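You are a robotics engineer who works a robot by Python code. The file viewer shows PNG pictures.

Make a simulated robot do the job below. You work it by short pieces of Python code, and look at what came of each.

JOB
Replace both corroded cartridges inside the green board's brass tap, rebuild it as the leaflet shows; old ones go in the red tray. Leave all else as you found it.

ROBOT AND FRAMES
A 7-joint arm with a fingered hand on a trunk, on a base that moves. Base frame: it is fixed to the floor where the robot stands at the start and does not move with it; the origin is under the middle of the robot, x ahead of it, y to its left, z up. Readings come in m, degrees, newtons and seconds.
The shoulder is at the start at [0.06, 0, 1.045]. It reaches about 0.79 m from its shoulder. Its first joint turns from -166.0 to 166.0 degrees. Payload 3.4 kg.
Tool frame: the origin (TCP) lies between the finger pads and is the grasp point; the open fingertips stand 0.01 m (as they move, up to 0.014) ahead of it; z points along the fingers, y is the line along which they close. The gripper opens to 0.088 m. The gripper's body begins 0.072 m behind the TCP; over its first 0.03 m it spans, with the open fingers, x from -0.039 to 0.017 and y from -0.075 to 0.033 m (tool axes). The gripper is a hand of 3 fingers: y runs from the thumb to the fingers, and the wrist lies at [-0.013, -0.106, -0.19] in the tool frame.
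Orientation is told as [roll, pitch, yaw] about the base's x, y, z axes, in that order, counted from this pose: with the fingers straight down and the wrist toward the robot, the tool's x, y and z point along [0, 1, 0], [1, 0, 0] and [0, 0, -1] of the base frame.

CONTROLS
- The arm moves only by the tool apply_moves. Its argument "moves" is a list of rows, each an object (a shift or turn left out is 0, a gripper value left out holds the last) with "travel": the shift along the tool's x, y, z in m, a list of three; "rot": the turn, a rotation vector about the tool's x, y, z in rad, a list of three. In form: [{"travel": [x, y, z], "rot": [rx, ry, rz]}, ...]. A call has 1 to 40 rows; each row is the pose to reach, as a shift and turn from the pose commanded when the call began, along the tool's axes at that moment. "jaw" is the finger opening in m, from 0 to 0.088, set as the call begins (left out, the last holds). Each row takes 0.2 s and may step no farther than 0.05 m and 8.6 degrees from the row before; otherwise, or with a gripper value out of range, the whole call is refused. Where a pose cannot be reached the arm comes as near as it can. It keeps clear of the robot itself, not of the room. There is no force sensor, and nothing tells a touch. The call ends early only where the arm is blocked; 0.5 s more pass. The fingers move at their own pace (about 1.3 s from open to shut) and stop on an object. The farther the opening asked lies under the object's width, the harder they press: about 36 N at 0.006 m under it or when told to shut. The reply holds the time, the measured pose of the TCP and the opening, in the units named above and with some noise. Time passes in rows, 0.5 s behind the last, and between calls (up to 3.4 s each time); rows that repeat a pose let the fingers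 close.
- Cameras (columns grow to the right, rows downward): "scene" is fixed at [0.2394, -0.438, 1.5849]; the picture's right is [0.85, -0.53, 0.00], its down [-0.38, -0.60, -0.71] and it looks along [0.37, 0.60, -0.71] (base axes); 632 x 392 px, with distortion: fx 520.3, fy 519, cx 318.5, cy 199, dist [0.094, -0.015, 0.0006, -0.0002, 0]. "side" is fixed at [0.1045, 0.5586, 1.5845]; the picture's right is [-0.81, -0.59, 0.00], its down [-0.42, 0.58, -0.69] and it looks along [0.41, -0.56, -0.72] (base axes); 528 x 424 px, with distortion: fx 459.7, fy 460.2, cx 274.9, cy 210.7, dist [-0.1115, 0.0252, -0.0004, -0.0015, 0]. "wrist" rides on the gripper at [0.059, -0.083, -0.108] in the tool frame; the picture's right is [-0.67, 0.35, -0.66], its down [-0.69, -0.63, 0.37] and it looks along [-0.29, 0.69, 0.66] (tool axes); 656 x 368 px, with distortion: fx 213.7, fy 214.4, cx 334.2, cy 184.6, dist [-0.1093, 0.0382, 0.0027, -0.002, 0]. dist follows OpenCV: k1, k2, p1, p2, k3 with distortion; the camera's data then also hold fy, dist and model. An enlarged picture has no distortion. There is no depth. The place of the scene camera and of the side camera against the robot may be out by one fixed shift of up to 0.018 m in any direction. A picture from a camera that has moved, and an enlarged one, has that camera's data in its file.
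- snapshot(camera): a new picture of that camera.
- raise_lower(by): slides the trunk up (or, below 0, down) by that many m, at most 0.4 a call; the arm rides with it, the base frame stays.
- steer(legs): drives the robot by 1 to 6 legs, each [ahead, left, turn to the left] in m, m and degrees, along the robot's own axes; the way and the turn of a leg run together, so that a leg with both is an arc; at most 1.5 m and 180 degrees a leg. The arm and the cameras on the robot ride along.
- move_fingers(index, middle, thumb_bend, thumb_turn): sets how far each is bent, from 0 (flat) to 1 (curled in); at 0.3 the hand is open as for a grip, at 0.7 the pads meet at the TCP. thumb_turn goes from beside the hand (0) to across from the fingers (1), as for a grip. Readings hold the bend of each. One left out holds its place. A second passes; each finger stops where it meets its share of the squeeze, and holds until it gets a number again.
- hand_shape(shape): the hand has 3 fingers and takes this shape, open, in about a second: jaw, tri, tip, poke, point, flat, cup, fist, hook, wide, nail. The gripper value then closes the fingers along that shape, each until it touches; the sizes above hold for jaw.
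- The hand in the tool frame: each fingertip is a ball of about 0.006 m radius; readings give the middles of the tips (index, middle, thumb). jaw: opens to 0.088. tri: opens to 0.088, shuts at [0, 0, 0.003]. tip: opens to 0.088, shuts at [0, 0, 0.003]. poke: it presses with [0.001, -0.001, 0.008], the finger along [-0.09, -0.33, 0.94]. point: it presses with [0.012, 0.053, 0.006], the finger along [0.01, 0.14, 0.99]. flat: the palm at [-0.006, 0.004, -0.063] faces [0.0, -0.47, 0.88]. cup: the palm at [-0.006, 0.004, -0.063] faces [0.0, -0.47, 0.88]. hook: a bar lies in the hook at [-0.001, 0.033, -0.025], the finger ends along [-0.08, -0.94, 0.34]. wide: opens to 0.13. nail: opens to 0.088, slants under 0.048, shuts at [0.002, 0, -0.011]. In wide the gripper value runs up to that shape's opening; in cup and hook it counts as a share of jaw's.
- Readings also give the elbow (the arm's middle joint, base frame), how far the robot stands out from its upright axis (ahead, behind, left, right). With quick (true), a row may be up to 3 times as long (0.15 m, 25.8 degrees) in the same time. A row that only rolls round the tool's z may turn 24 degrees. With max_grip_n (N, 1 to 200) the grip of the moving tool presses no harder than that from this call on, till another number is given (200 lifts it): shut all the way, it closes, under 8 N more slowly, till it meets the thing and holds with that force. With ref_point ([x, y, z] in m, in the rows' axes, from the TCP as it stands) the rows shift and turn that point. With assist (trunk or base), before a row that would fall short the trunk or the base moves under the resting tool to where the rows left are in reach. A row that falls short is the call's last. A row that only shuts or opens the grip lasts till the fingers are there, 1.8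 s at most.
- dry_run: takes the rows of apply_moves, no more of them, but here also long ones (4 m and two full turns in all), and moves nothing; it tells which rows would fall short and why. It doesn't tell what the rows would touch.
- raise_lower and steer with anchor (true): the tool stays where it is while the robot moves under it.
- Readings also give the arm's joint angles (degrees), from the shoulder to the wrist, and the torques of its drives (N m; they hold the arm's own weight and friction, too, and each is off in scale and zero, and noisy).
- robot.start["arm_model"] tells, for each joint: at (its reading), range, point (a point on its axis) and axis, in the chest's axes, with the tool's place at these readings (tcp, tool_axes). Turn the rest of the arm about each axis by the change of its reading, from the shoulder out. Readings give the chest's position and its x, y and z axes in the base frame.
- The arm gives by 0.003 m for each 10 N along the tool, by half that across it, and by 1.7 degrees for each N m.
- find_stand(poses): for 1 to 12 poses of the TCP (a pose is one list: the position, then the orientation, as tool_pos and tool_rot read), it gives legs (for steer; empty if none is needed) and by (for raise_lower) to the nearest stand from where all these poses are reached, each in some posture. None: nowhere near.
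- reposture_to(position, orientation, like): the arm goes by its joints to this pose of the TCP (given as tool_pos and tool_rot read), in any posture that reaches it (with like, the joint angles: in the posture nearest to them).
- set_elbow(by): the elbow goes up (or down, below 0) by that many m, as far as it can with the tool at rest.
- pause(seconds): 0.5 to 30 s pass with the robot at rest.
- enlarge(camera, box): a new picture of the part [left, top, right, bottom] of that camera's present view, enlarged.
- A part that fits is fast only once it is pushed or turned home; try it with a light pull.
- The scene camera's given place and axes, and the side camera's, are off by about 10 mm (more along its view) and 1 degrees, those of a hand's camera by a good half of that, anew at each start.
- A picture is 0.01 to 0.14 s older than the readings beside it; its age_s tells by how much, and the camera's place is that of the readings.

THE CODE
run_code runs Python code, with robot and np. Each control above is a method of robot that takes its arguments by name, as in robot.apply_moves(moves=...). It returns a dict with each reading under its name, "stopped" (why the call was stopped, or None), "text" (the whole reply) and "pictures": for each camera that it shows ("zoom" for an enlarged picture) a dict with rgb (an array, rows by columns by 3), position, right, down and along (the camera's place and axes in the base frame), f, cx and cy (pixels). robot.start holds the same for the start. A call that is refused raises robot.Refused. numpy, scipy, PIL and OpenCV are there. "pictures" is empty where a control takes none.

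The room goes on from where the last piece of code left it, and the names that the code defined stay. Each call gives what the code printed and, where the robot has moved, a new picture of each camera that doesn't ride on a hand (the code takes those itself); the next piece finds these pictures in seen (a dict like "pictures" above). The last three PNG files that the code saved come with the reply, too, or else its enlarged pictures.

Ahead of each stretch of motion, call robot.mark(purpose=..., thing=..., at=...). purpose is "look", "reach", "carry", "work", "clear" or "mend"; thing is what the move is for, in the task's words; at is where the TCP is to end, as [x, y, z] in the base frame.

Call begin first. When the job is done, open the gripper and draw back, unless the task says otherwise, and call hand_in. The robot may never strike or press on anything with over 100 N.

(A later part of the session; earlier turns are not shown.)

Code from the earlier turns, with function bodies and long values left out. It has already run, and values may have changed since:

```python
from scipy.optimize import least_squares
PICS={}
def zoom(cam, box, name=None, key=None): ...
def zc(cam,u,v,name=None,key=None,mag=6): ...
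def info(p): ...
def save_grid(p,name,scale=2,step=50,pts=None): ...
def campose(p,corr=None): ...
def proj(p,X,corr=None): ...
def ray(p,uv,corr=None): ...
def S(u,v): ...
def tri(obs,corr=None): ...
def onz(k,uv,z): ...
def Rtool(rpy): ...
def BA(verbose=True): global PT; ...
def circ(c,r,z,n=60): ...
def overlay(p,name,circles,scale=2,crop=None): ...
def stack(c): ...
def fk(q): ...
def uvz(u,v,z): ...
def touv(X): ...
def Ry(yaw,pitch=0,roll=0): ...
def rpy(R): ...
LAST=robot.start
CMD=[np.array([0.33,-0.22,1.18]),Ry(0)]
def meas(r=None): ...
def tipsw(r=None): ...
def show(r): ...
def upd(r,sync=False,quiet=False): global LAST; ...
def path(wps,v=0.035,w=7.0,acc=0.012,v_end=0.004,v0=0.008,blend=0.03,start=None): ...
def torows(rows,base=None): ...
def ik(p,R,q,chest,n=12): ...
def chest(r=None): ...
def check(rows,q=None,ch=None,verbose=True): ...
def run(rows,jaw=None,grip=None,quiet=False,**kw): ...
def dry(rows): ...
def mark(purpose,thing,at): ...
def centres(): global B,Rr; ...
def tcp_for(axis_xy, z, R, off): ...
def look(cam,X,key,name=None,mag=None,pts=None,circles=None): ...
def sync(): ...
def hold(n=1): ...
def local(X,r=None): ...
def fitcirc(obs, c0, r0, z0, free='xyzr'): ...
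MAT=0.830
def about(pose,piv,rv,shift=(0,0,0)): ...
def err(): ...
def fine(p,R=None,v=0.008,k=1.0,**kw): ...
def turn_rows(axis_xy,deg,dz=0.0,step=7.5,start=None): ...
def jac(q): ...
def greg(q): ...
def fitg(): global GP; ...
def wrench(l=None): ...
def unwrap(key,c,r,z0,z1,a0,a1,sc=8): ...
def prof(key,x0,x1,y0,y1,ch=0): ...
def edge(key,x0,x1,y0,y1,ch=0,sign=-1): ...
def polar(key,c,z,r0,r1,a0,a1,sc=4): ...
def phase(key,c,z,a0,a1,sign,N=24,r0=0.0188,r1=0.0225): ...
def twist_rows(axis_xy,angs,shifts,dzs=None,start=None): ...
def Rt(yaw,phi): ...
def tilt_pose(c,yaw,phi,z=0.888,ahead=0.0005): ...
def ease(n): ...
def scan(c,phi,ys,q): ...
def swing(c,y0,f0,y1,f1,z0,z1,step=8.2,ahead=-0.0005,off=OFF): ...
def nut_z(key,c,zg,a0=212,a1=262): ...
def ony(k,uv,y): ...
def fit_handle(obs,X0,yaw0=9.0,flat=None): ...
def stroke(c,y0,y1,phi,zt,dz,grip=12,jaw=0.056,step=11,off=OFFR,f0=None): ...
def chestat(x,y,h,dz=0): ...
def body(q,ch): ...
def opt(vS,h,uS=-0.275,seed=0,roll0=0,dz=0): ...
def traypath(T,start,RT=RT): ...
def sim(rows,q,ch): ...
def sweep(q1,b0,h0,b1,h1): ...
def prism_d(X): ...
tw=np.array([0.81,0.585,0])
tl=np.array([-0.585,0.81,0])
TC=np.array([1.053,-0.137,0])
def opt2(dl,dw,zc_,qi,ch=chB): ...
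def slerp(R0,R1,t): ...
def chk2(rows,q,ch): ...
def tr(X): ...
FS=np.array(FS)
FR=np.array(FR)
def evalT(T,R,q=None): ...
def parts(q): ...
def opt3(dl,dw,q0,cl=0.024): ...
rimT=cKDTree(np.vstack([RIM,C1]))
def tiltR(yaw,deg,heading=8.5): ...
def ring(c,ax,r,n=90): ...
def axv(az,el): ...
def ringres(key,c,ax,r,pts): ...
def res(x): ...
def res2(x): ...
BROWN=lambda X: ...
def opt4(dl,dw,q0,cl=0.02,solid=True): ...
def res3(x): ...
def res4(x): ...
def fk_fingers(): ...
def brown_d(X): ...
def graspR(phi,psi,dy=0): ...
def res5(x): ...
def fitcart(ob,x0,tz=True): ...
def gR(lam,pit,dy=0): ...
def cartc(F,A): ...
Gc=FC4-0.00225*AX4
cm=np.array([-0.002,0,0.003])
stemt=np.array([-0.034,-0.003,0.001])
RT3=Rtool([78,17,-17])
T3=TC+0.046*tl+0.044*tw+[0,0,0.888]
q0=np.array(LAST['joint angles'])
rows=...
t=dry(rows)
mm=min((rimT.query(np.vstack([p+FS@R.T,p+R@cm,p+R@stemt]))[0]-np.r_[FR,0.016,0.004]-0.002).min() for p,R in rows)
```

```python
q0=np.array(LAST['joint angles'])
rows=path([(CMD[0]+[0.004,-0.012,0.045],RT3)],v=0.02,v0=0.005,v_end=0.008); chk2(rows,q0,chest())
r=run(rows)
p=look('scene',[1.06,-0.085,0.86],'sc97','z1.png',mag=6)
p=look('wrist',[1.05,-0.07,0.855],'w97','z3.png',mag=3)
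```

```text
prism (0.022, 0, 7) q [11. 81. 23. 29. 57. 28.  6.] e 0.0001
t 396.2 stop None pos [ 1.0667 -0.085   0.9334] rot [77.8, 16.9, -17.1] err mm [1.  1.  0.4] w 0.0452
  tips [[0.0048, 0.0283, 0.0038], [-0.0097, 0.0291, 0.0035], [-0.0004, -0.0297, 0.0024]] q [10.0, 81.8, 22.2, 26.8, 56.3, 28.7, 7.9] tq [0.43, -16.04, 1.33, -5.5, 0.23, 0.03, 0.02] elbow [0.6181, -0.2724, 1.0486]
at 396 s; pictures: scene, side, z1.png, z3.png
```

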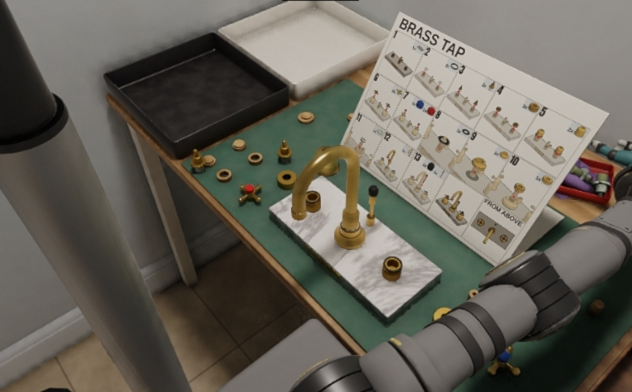

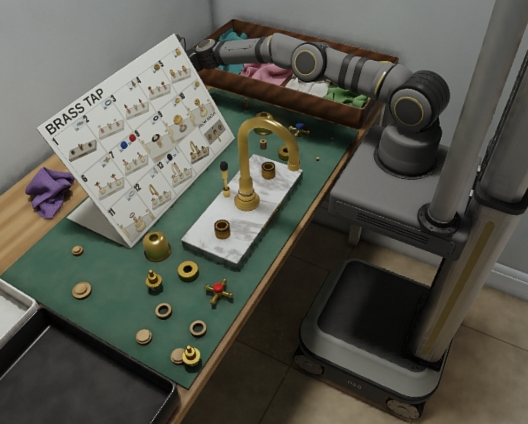

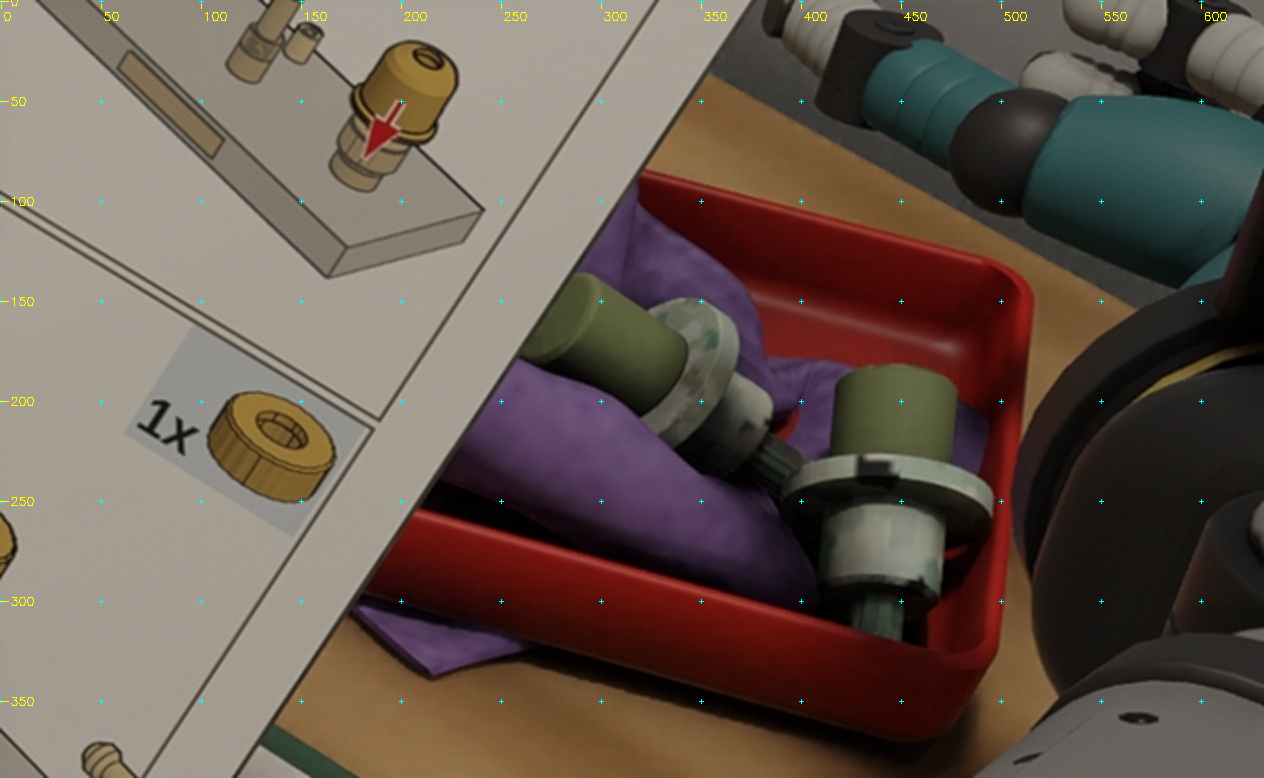

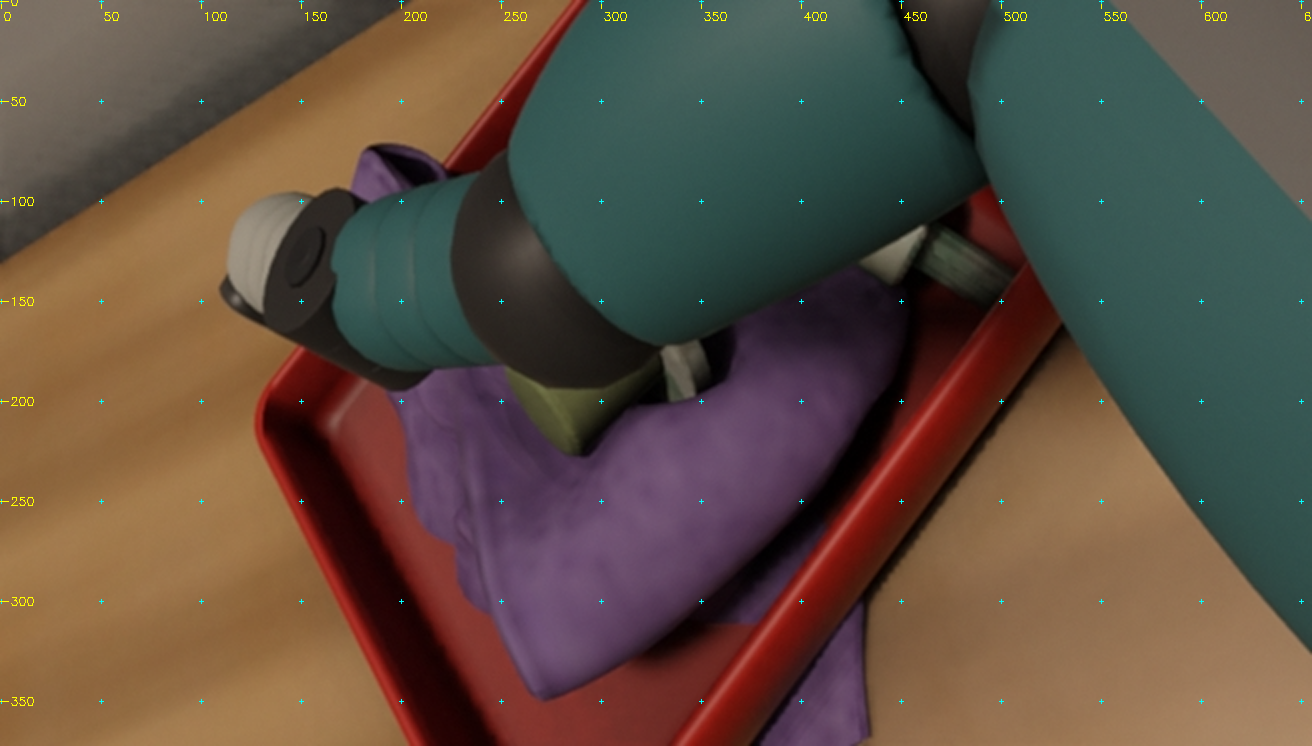

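```python
for a,b in [((525,358),(578,455)),((662,440),(683,398))]:
    X,e=tri([('sc97',S(*a)),('w97',S(*b))]); print(tr(X),e)
ob8=[('sc97',0,0.0157,[(650,312),(685,298),(704,320),(700,365),(675,402),(640,417)]),('sc97',-0.0045,0.0157,[(738,335),(728,385),(700,425),(672,446)]),
     ('sc97',0.0198,0.0086,[(585,274),(592,295),(570,335),(540,358)]),('sc97',-0.0185,0.009,[(772,405),(762,440),(722,476)]),
     ('w97',0.0198,0.0086,[(508,368),(540,415),(575,455)]),('w97',0,0.0157,[(665,360),(670,400)]),('w97',-0.0045,0.0157,[(700,342),(709,372)])]
x=fitcart(ob8,np.r_[TC+0.052*tl+0.045*tw+[0,0,0.855],np.radians([130,30])],tz=False); A=axv(x[3],x[4]); print('flange',tr(x[:3]),'stem tip',tr(x[:3]-0.035*A),'stub',tr(x[:3]+0.02*A))
print('rim',[tr(tri([('sc97',S(*a)),('w96',S(*b))])[0]) for a,b in [((1020,280),(800,45))]])
```

```text
[0.0738 0.0338 0.857 ] 1.246289712342709e-05
[0.0534 0.0233 0.8579] 0.0023637050763274207
[ 1.056  -0.0682  0.8522] [127.7  23.2] [  0.2  -3.6 -11.4  -1.7  -2.3 -17.2  -0.2   5.7   5.3   0.4   3.9  10.1   9.    5.   -5.9  -0.    0.8   4.4   3.7   4.5 -16.3   9.7  -5.7  -9.6   0.    0. ] [ 0.4578 -0.1725  0.8522]
flange [0.054  0.0427 0.8522] stem tip [0.0219 0.0437 0.8384] stub [0.0724 0.0421 0.8601]
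rim [array([ 0.0188, -0.0056,  0.9266])]
at 396 s; pictures: none, as the robot has not moved
```

```python
q0=np.array(LAST['joint angles']); Re=Ry(8.6,-10); pe=np.array([0.815,-0.09,1.165])
rows=path([(uvz(0.45,-0.28,0.975),RT3),(uvz(0.29,-0.315,1.09),slerp(Re,RT3,0.5)),(pe,Re)],v=0.04,blend=0.05)
q1=chk2(rows,q0,chest()); print(sim(rows,q0,chest())[::3]); print(sweep(q1,(0.2929,-0.2879),8.6,(0.1377,-0.0024),0.1))
mark('reach','new cartridge (first)',[0.5986,0.3022,0.864])
r=run(rows,jaw=0.04)
r=robot.steer(legs=[[-0.133,0.2965,-8.5]]); upd(r,sync=True); print(r['robot x, y, heading'],r['chest position'])
cartA=np.array([0.4336,0.3729,0.8845]); cartB=np.array([0.5986,0.3022,0.8845])
def cartup(c,z0=MAT): return [circ(c,0.0088,z0,16),circ(c,0.0157,z0+0.0243,24),circ(c,0.009,z0+0.0378,16),circ(c,0.0035,z0+0.0545,8)]
p=look('scene',cartB-[0,0,0.03],'sc98','z1.png',circles=cartup(cartB))
p=look('side',cartB-[0,0,0.03],'si98','z2.png',circles=cartup(cartB))
p=look('scene',[1.06,-0.085,0.86],'sc98t','z3.png',mag=6)
```

```text
prism (0.035, 11, 19) q [  2.   4.  20.  87. -19.  45.  25.] e 0.0
[[ 13.  80.  23.  31.  57.  29.   5.   0.]
 [ 24.  65.  23.  47.  56.  34.   0.   0.]
 [ 31.  39.  21.  73.  50.  35.  -8.   0.]
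 [ 30.  19.  18.  86.  39.  37. -10.   0.]
 [ 15.   7.  15.  91.  11.  36.   7.   0.]
 [  4.   4.  18.  88. -14.  43.  22.   0.]]
{'spout': 0.124, 'leaf': 0.077, 'knob': 0.186}
t 400.8 stop None pos [ 0.8152 -0.0902  1.1655] rot [-0.1, -10.0, 8.5] err mm [ 0.2 -0.2  0.5] w 0.0401
  tips [[0.0059, 0.0262, 0.0037], [-0.0096, 0.0255, 0.0029], [-0.0003, -0.0271, 0.0018]] q [-1.3, 4.1, 16.4, 86.6, -19.3, 45.3, 25.3] tq [0.0, -6.78, 0.02, -5.94, -0.19, -0.55, 0.09] elbow [0.4035, -0.26, 1.3034]
t 403.3 stop None pos [0.6828 0.1199 1.1651] rot [0.0, -10.1, 0.3] err mm [0. 0. 0.] w 0.0401
  tips [[0.0059, 0.0262, 0.0037], [-0.0096, 0.0255, 0.0029], [-0.0003, -0.0271, 0.0018]] q [-1.3, 4.2, 16.4, 86.5, -19.4, 45.2, 25.3] tq [0.14, -7.04, 0.14, -5.7, -0.13, -0.55, 0.03] elbow [0.2483, 0.0118, 1.3032]
[0.1383, -0.0031, 0.1] [0.1383, 0.0006, 1.0455]
at 403 s; pictures: scene, side, z1.png, z2.png, z3.png
```

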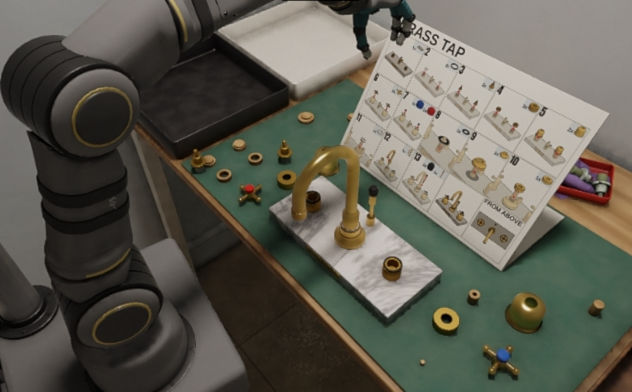

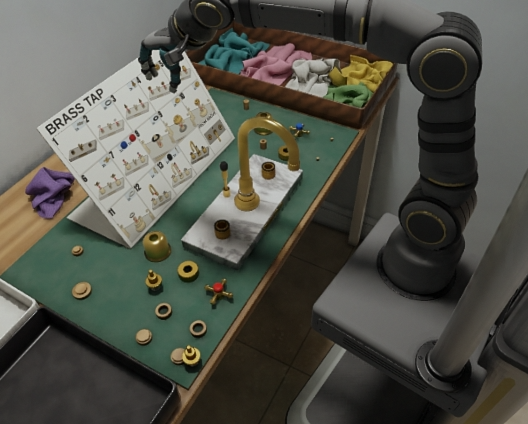

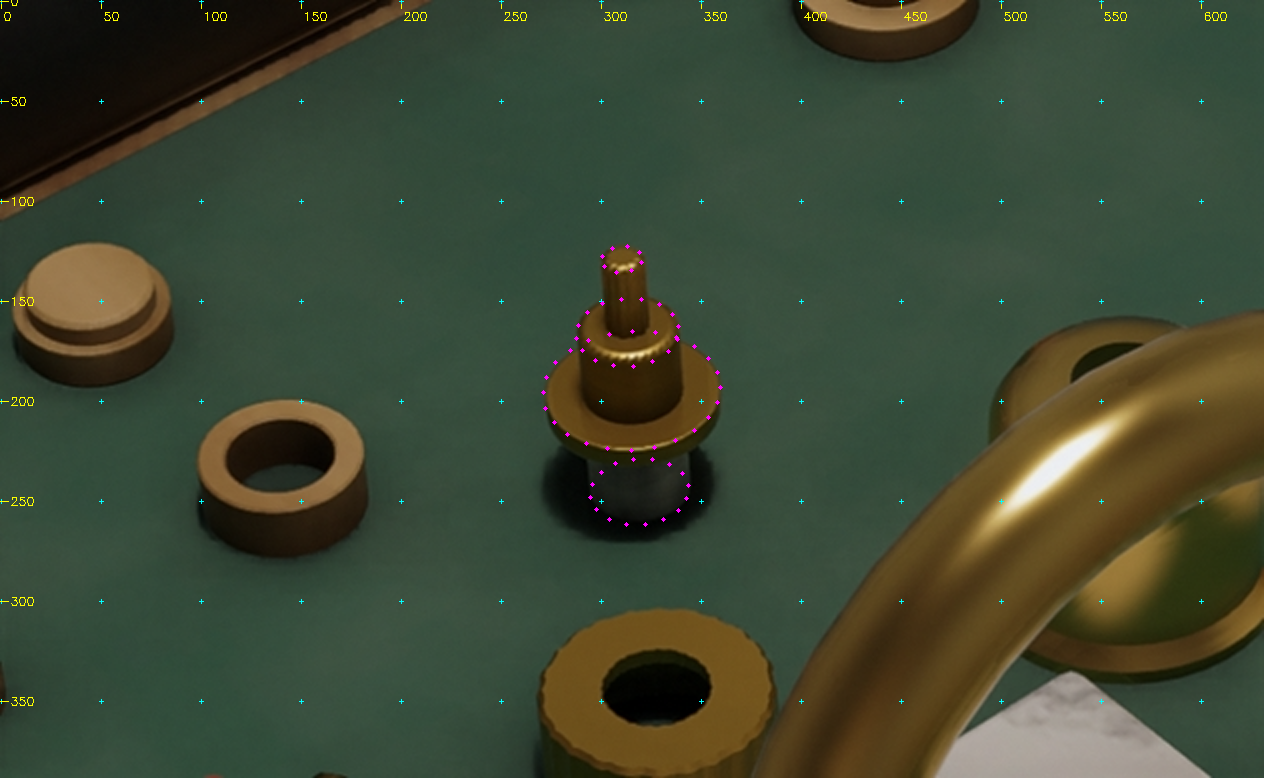

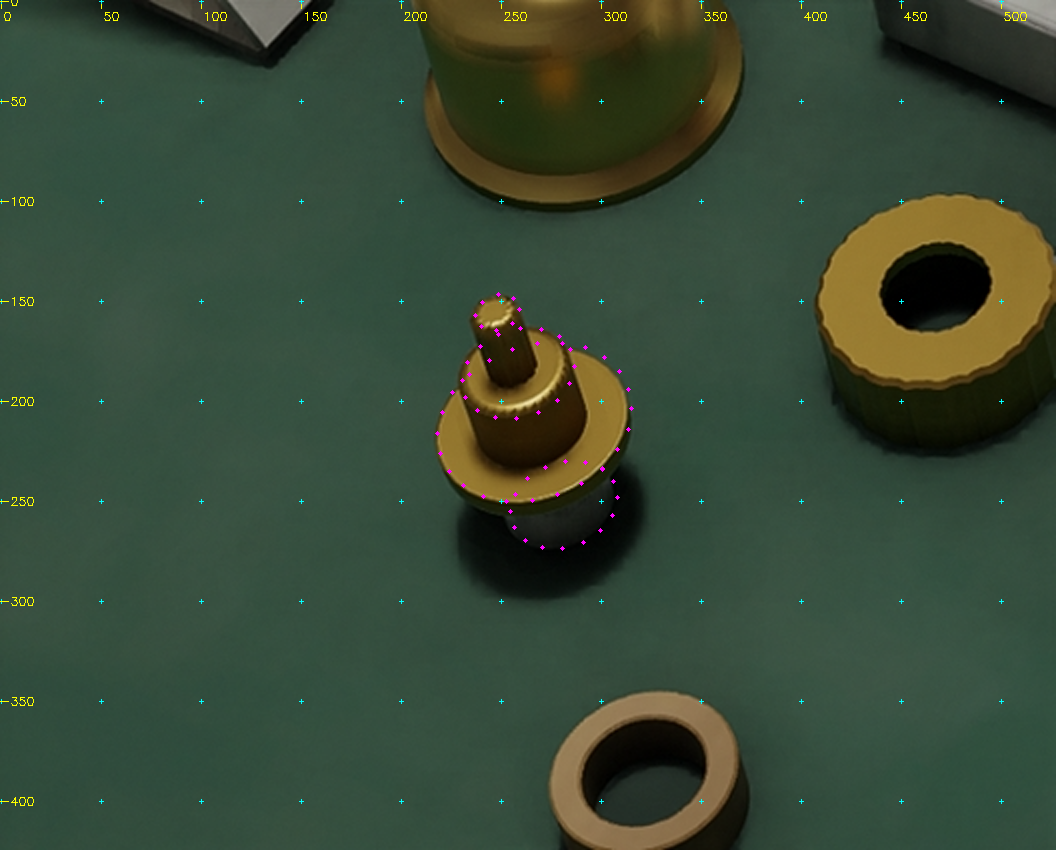

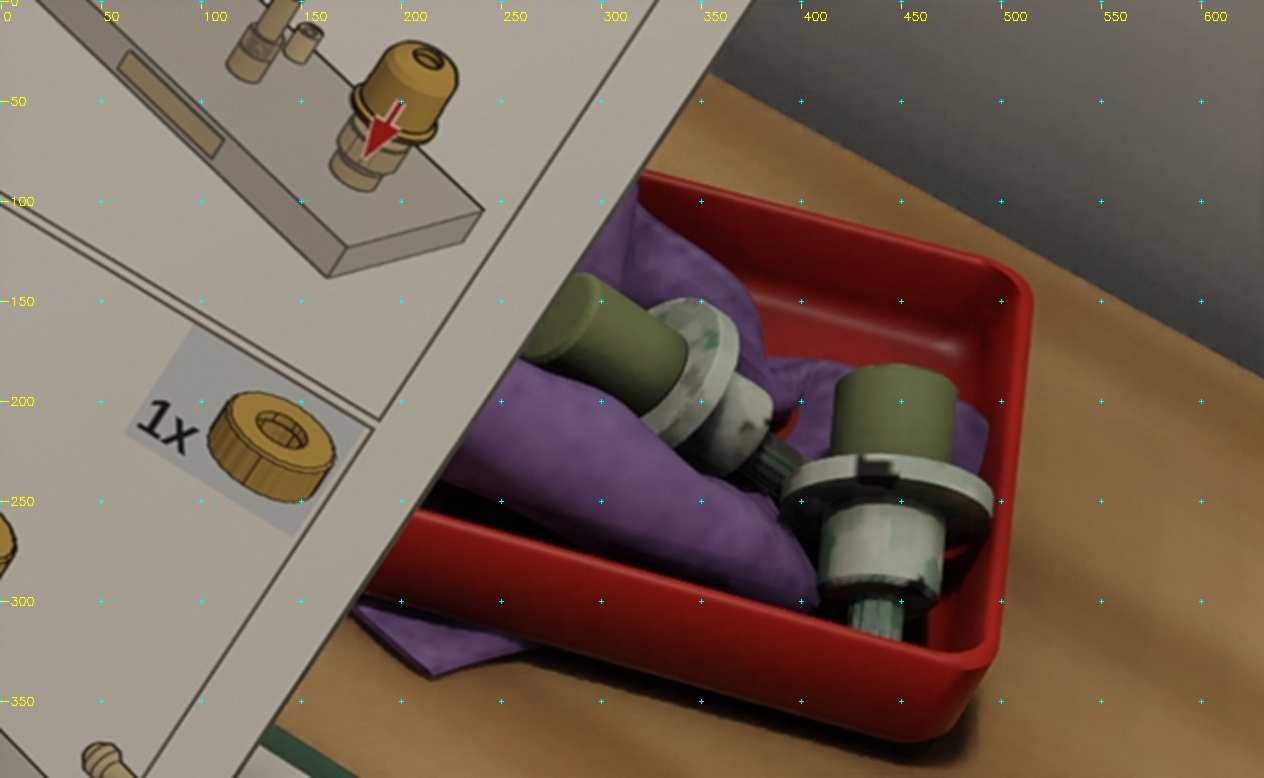

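```python
offK=(-0.0015,0.0)
Rg=Ry(5); gc=tcp_for(cartB,0.8638,Rg,offK)
rows=path([(np.r_[gc[:2],0.97],Rg),(gc+[0,0,0.009],Rg)],v=0.04,blend=0.05); check(rows)
r=run(rows,jaw=0.036)
T_=tipsw()
p=look('scene',cartB-[0,0,0.02],'sc99','z1.png',pts=T_)
p=look('side',cartB-[0,0,0.02],'si99','z2.png',pts=T_)
p=look('wrist',cartB-[0,0,0.02],'w99','z3.png',mag=4,circles=cartup(cartB),pts=T_)
```

```text
rows 13 clear {'spout': (0.122, 1, 2), 'leaf': (0.086, 12, 1), 'knob': (0.186, 3, 0)} ikerr 0.0001 q [-31.  31.  15. 104. -67.  32.  91.] elbow [0.3337 0.0919 1.252 ]
t 406.4 stop None pos [0.5987 0.3035 0.872 ] rot [0.1, 0.0, 4.8] err mm [ 0.2 -0.2 -0.8] w 0.0361
  tips [[0.0054, 0.0242, 0.003], [-0.0095, 0.0241, 0.0031], [0.0001, -0.0249, 0.0032]] q [-32.2, 30.7, 13.0, 103.8, -65.0, 30.9, 90.5] tq [-0.03, -10.09, 0.27, -4.42, -0.29, -0.15, 0.09] elbow [0.332, 0.0927, 1.2508]
at 406 s; pictures: scene, side, z1.png, z2.png, z3.png
```

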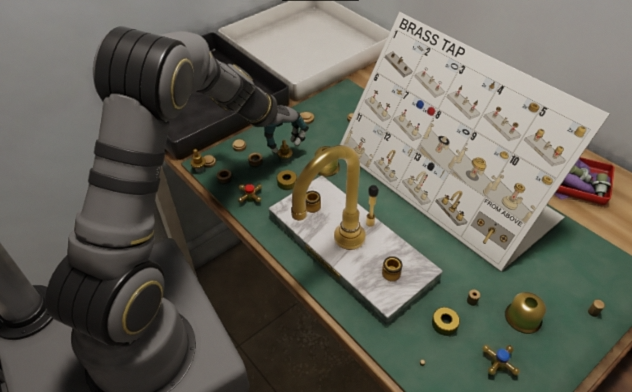

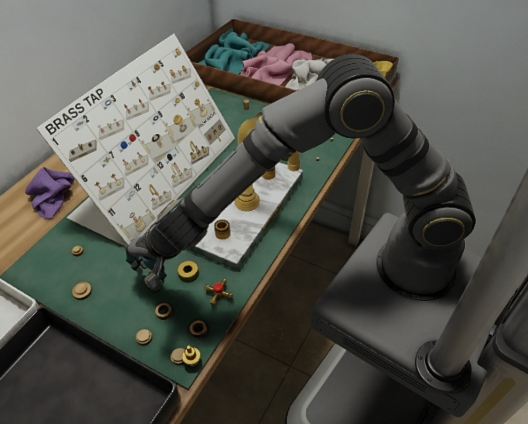

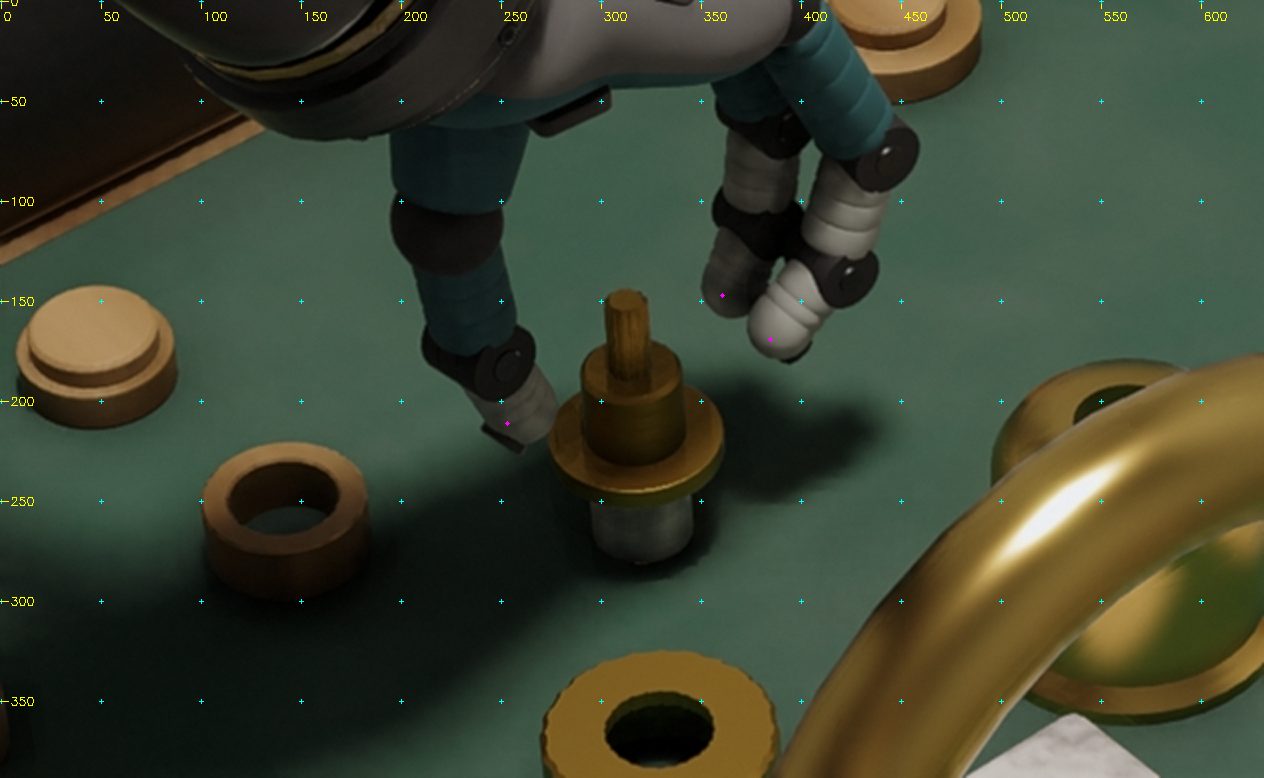

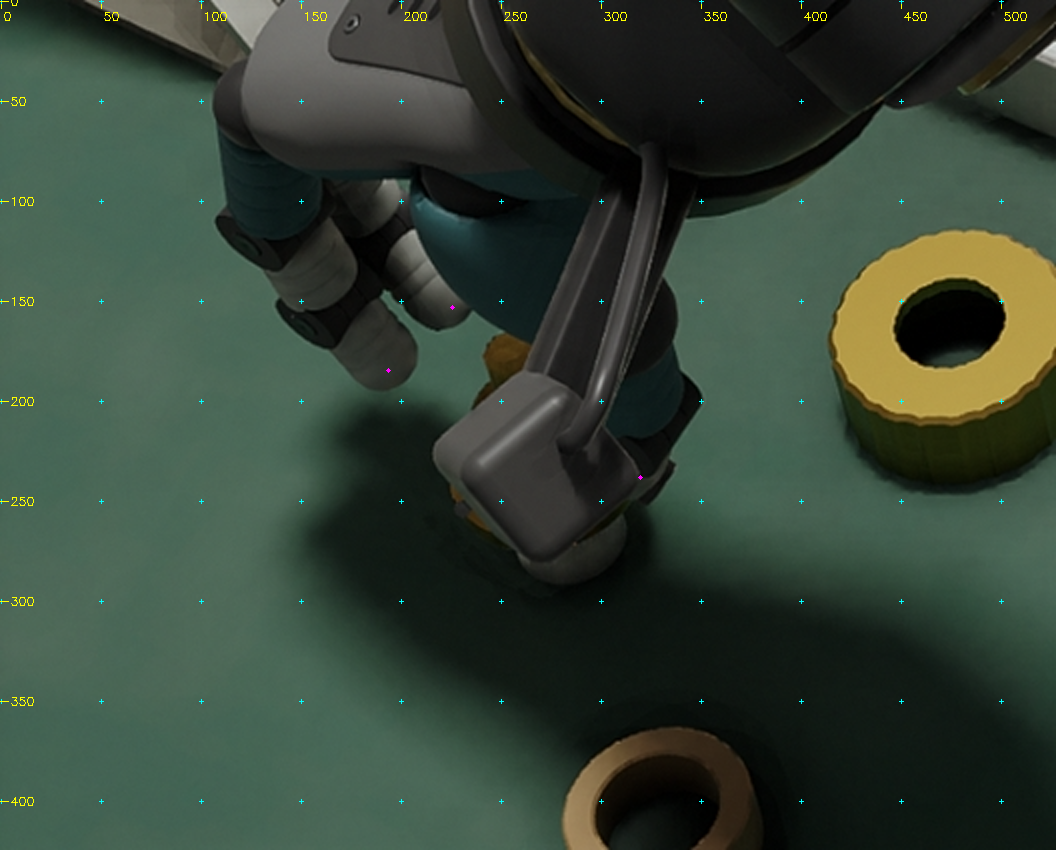

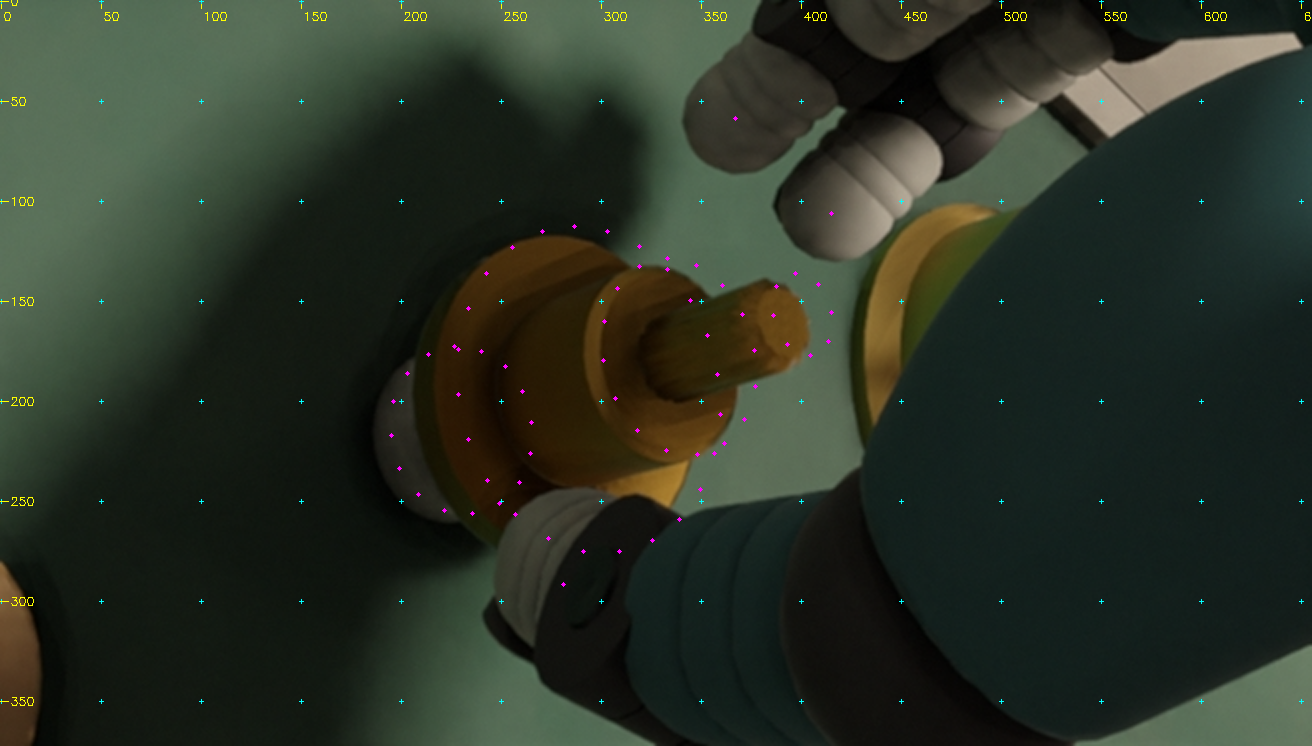

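```python
Ti=tri([('sc99',S(731,287)),('si99',S(385,358))]); Tm=tri([('sc99',S(779,328)),('si99',S(442,298))]); print(Ti,Tm); print(T_)
d=(Ti[0]-T_[0]+Tm[0]-T_[1])/2; print('true-read',d)
ob9=[('w99',-0.0045,0.0157,[(550,236),(500,250),(460,290),(437,350),(438,420),(462,480),(600,245),(685,480)]),
     ('w99',-0.0175,0.009,[(650,266),(610,280),(588,325),(588,385),(615,435),(670,461),(720,440),(737,395),(700,285)]),
     ('w99',0.0198,0.0088,[(385,385),(374,430),(388,480),(440,520)]),
     ('w99',-0.0345,0.0035,[(770,280),(800,300),(809,335),(790,366)])]
def fitup(ob,x0):
    def axx(x): a=np.array([-x[3],-x[4],-1.]); return a/np.linalg.norm(a)
    def res(x): return np.concatenate([ringres(k,x[:3]+s*axx(x),axx(x),r_,pts) for k,s,r_,pts in ob])
    so=least_squares(res,x0,x_scale=[1e-3]*3+[0.05]*2); x=so.x; print('flange underside',np.round(x[:3],4),'tilt deg',np.round(np.degrees(x[3:]),1),'rms',round(so.fun.std(),1),'stub end',np.round(x[:3]+0.0198*axx(x),4)); return x
x=fitup(ob9,np.r_[cartB[:2],0.8498,0,0]); print('rel true',x[:3]-np.r_[cartB[:2],0.8498], 'tool',local(x[:3]))
```

```text
(array([0.6237, 0.3102, 0.8706]), np.float64(0.00011913963822574631)) (array([0.6254, 0.2963, 0.8704]), np.float64(0.00011931990133522828))
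[[0.6224 0.3109 0.869 ]
 [0.6235 0.2961 0.8689]
 [0.5739 0.3015 0.8688]]
true-read [ 0.0016 -0.0002  0.0016]
flange underside [0.5975 0.3029 0.8485] tilt deg [ 0.1 -0.2] rms 2.9 stub end [0.5974 0.303  0.8287]
rel true [-0.0011  0.0007 -0.0013] tool [-0.0005 -0.0013  0.0235]
at 406 s; pictures: none, as the robot has not moved
```

```python
pm,Rm=meas(); tgt=pm+Rm@[0.001,-0.0013,0.0095]
r=run(path([(tgt-np.array([0.0005,-0.0003,0.0012]),CMD[1])],v=0.006,v0=0.004,v_end=0.002)); print('left',np.round((tgt-meas()[0])*1000,1))
p=look('wrist',cartB-[0,0,0.02],'w100','z3.png',mag=4,circles=cartup(cartB+[-0.0011,0.0007,0],MAT-0.0013),pts=tipsw())
```

```text
t 407.4 stop None pos [0.5989 0.3049 0.8608] rot [0.1, 0.0, 4.8] err mm [ 2.1  0.2 -0.5] w 0.0361
  tips [[0.0054, 0.0242, 0.003], [-0.0095, 0.0241, 0.0031], [0.0001, -0.0249, 0.0032]] q [-33.6, 32.2, 11.8, 103.8, -67.2, 30.2, 93.4] tq [-0.3, -10.37, 0.34, -4.22, -0.28, -0.09, 0.06] elbow [0.334, 0.0993, 1.2485]
left [-1.6 -0.5  1.7]
at 407 s; pictures: scene, side, z3.png
```

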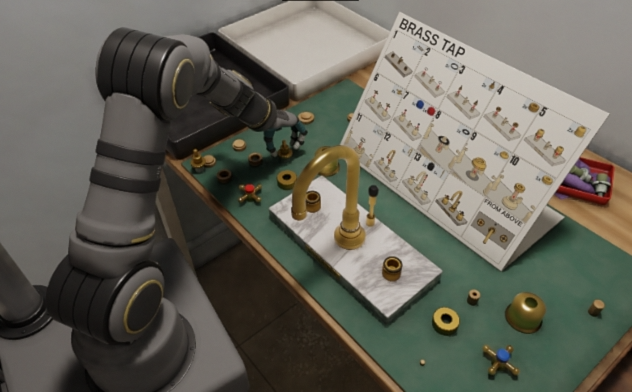

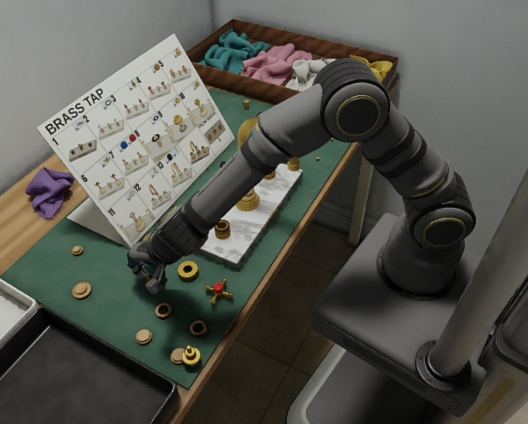

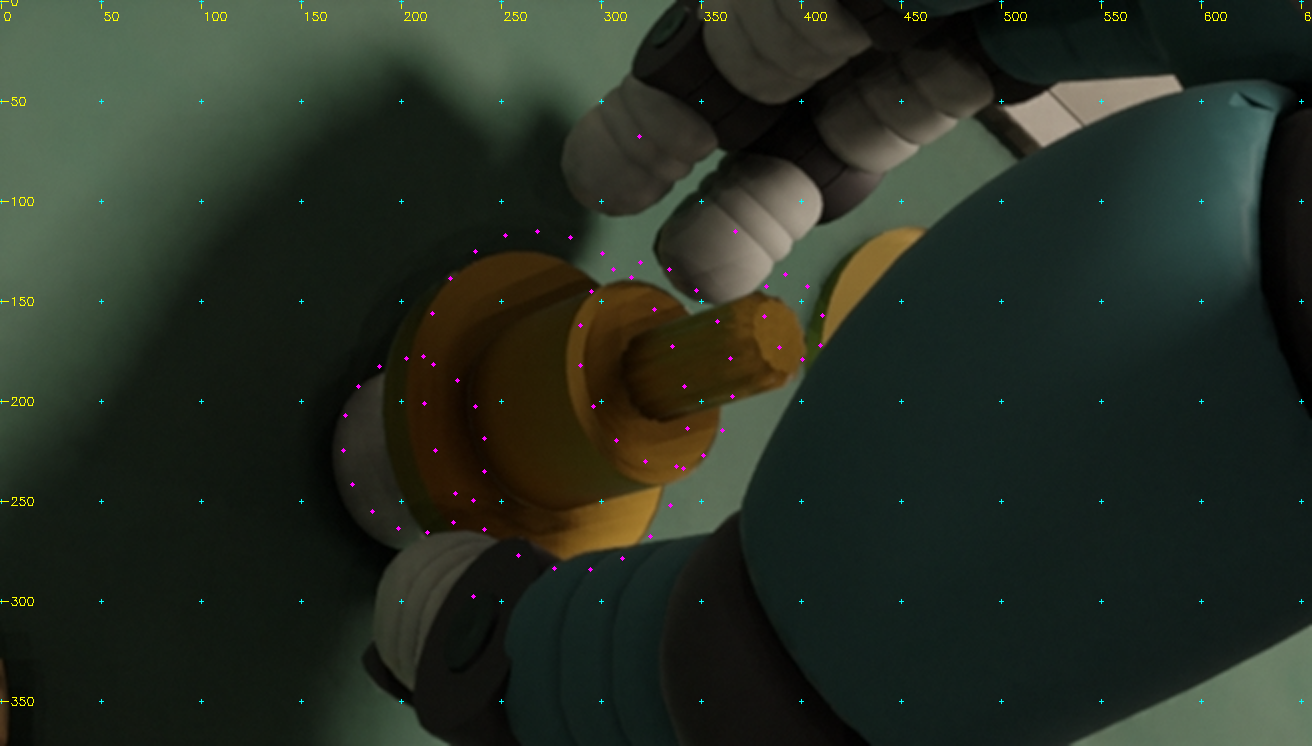

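```python
st=robot.start; pw=st['pictures']['wrist']; p0,R0=meas(st)
MP=R0.T@(np.array(pw['position'])-p0); MR=R0.T@np.array([pw['right'],pw['down'],pw['along']]).T; print(MP,MR.T)
ms=[]
if 'pictures' in LAST and 'wrist' in LAST['pictures']:
    pw=LAST['pictures']['wrist']; p0,R0=meas(LAST); print(R0.T@(np.array(pw['position'])-p0),(R0.T@np.array([pw['right'],pw['down'],pw['along']]).T).T)
print(PICS['w100']['along'],PICS['w100']['position'],meas()[0]+meas()[1]@MP,meas()[1]@MR[:,2])
def tf(key):
    p=dict(PICS[key]); p['position']=MP.copy(); p['right'],p['down'],p['along']=MR[:,0],MR[:,1],MR[:,2]; PICS[key+'T']=p; return key+'T'
def fittool(ob,x0=(0,0,0.014,0,0)):
    ob=[(tf(k),s,r_,pts) for k,s,r_,pts in ob]
    def axx(x): a=np.array([x[3],x[4],1.]); return a/np.linalg.norm(a)
    def res(x): return np.concatenate([ringres(k,x[:3]+s*axx(x),axx(x),r_,pts) for k,s,r_,pts in ob])
    so=least_squares(res,x0,x_scale=[1e-3]*3+[0.05]*2); x=so.x; print('tool: flange underside',np.round(x[:3],4),'tilt deg',np.round(np.degrees(x[3:]),1),'rms',round(so.fun.std(),1),'stub end',np.round(x[:3]+0.0198*axx(x),4)); return x
x=fittool(ob9)
ob10=[('w100',-0.0045,0.0157,[(520,251),(470,265),(428,310),(406,370),(406,440),(430,510),(570,262),(655,510)]),
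     ('w100',-0.0175,0.009,[(630,281),(590,297),(568,345),(570,405),(600,460),(655,485),(700,465),(719,420),(680,303)]),
     ('w100',0.0198,0.0088,[(348,405),(333,455),(348,505),(395,546)]),
     ('w100',-0.0345,0.0035,[(765,293),(795,312),(805,350),(785,386)])]
x=fittool(ob10)
print(proj(PICS['w100T'],np.array(LAST['fingertips']))*2+1)
```

```text
[ 0.0582 -0.0823 -0.1088] [[-0.6695  0.349  -0.6557]
 [-0.6869 -0.6268  0.3678]
 [-0.2826  0.6966  0.6594]]
[ 0.7157 -0.2268 -0.6606] [0.5102 0.3562 0.9684] [0.512  0.3558 0.9697] [ 0.7178 -0.2222 -0.6599]
tool: flange underside [-0.0003 -0.0015  0.0246] tilt deg [0.4 0. ] rms 2.9 stub end [-0.0001 -0.0015  0.0444]
tool: flange underside [-0.0019 -0.0009  0.0121] tilt deg [0.  0.6] rms 4.0 stub end [-0.0019 -0.0007  0.0319]
[[624.0156 157.0002]
 [721.0228 252.3953]
 [453.4313 623.238 ]]
at 407 s; pictures: none, as the robot has not moved
```

```python
r=run([(CMD[0]+[-0.0005,0,0.0016],CMD[1])]*5,jaw=0.0,grip=10); print(wrench())
p=look('wrist',cartB-[0,0,0.02],'w101','z1.png',mag=4)
p=look('scene',cartB-[0,0,0.02],'sc101','z2.png')
```

```text
t 408.9 stop None pos [0.5977 0.306  0.8626] rot [0.1, 0.0, 4.8] err mm [ 1.4  1.3 -0.3] w 0.0126
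  tips [[0.0052, 0.006, 0.0029], [-0.0087, 0.0119, 0.0031], [0.0002, -0.014, 0.0014]] q [-33.6, 31.9, 11.9, 104.0, -67.0, 30.3, 93.3] tq [0.11, -10.06, 0.1, -4.12, -0.27, -0.04, 0.06] elbow [0.3324, 0.0978, 1.2485]
[-0.28  0.09 -1.59 -0.22 -0.04 -0.23]
at 409 s; pictures: scene, side, z1.png, z2.png
```

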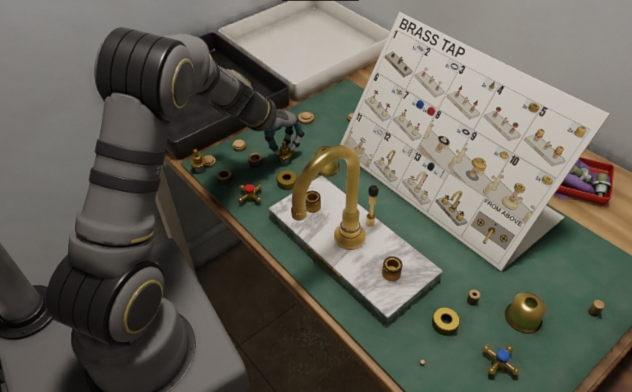

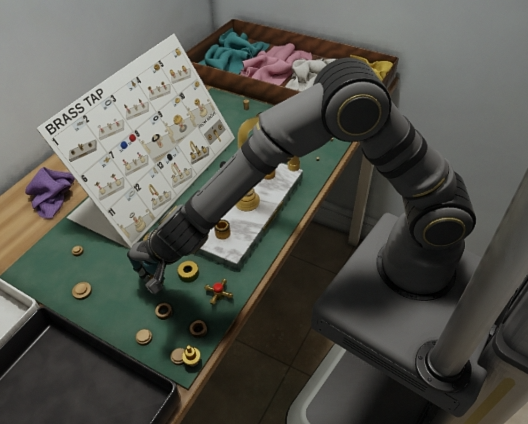

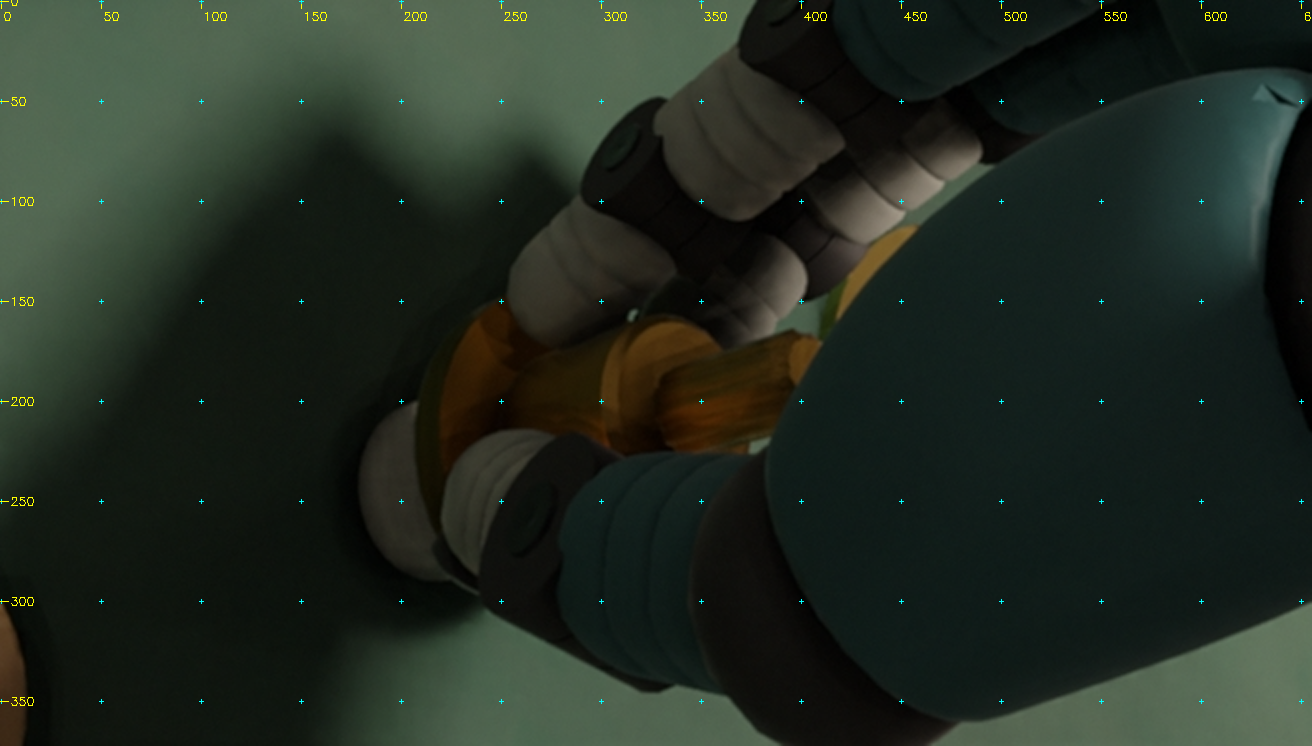

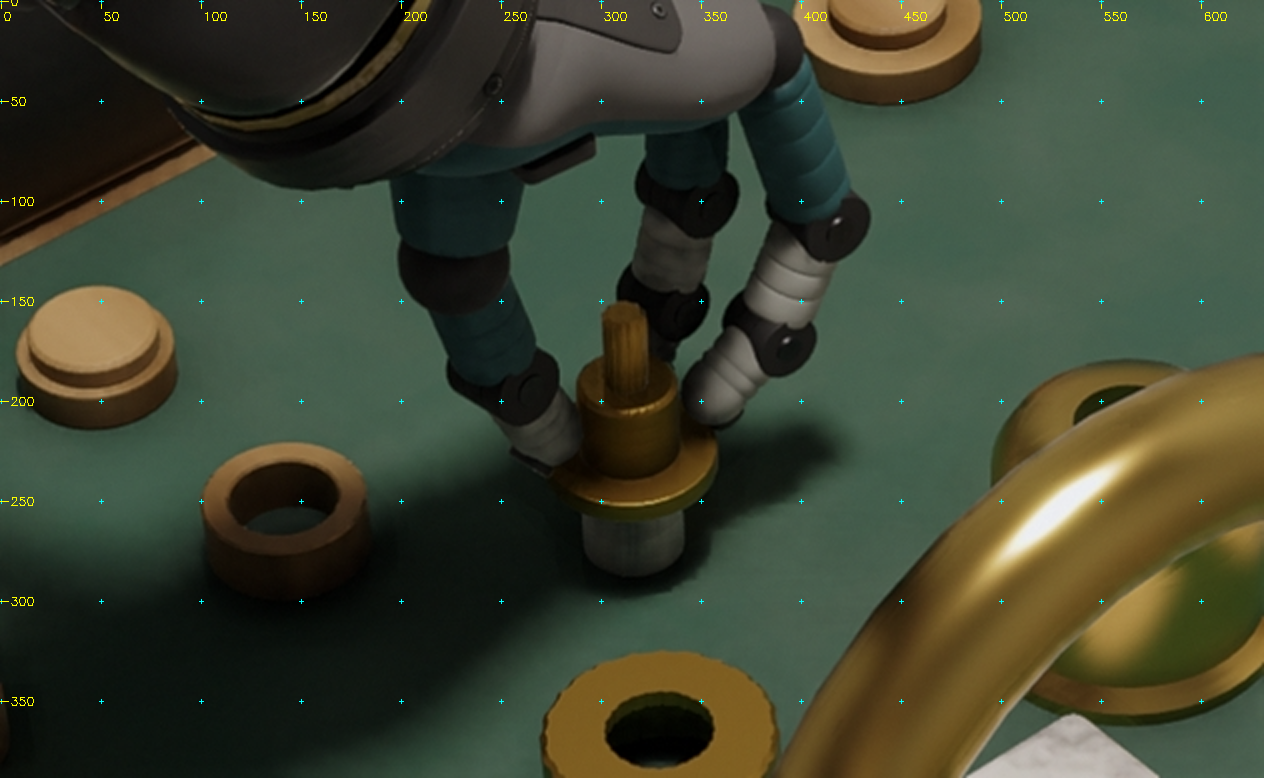

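```python
r=run(path([(CMD[0]+[0,0,0.003],CMD[1])],v=0.0012,v0=0.0008,v_end=0.001)); print(wrench())
p=look('wrist',cartB-[0,0,0.02],'w102','z1.png',mag=4)
p=look('scene',cartB-[0,0,0.02],'sc102','z2.png')
```

```text
t 410.2 stop None pos [0.5981 0.3051 0.8664] rot [0.1, 0.0, 4.8] err mm [1.8 0.4 0.5] w 0.0
  tips [[0.0061, 0.0036, 0.0042], [-0.009, 0.0045, 0.0037], [0.0001, -0.0061, 0.0026]] q [-33.3, 31.5, 12.2, 103.9, -66.4, 30.5, 92.5] tq [0.31, -10.57, 0.57, -4.33, -0.16, 0.0, -0.02] elbow [0.3327, 0.097, 1.2501]
[-1.   -0.33  0.94 -0.3   0.42 -0.17]
at 410 s; pictures: scene, side, z1.png, z2.png
```

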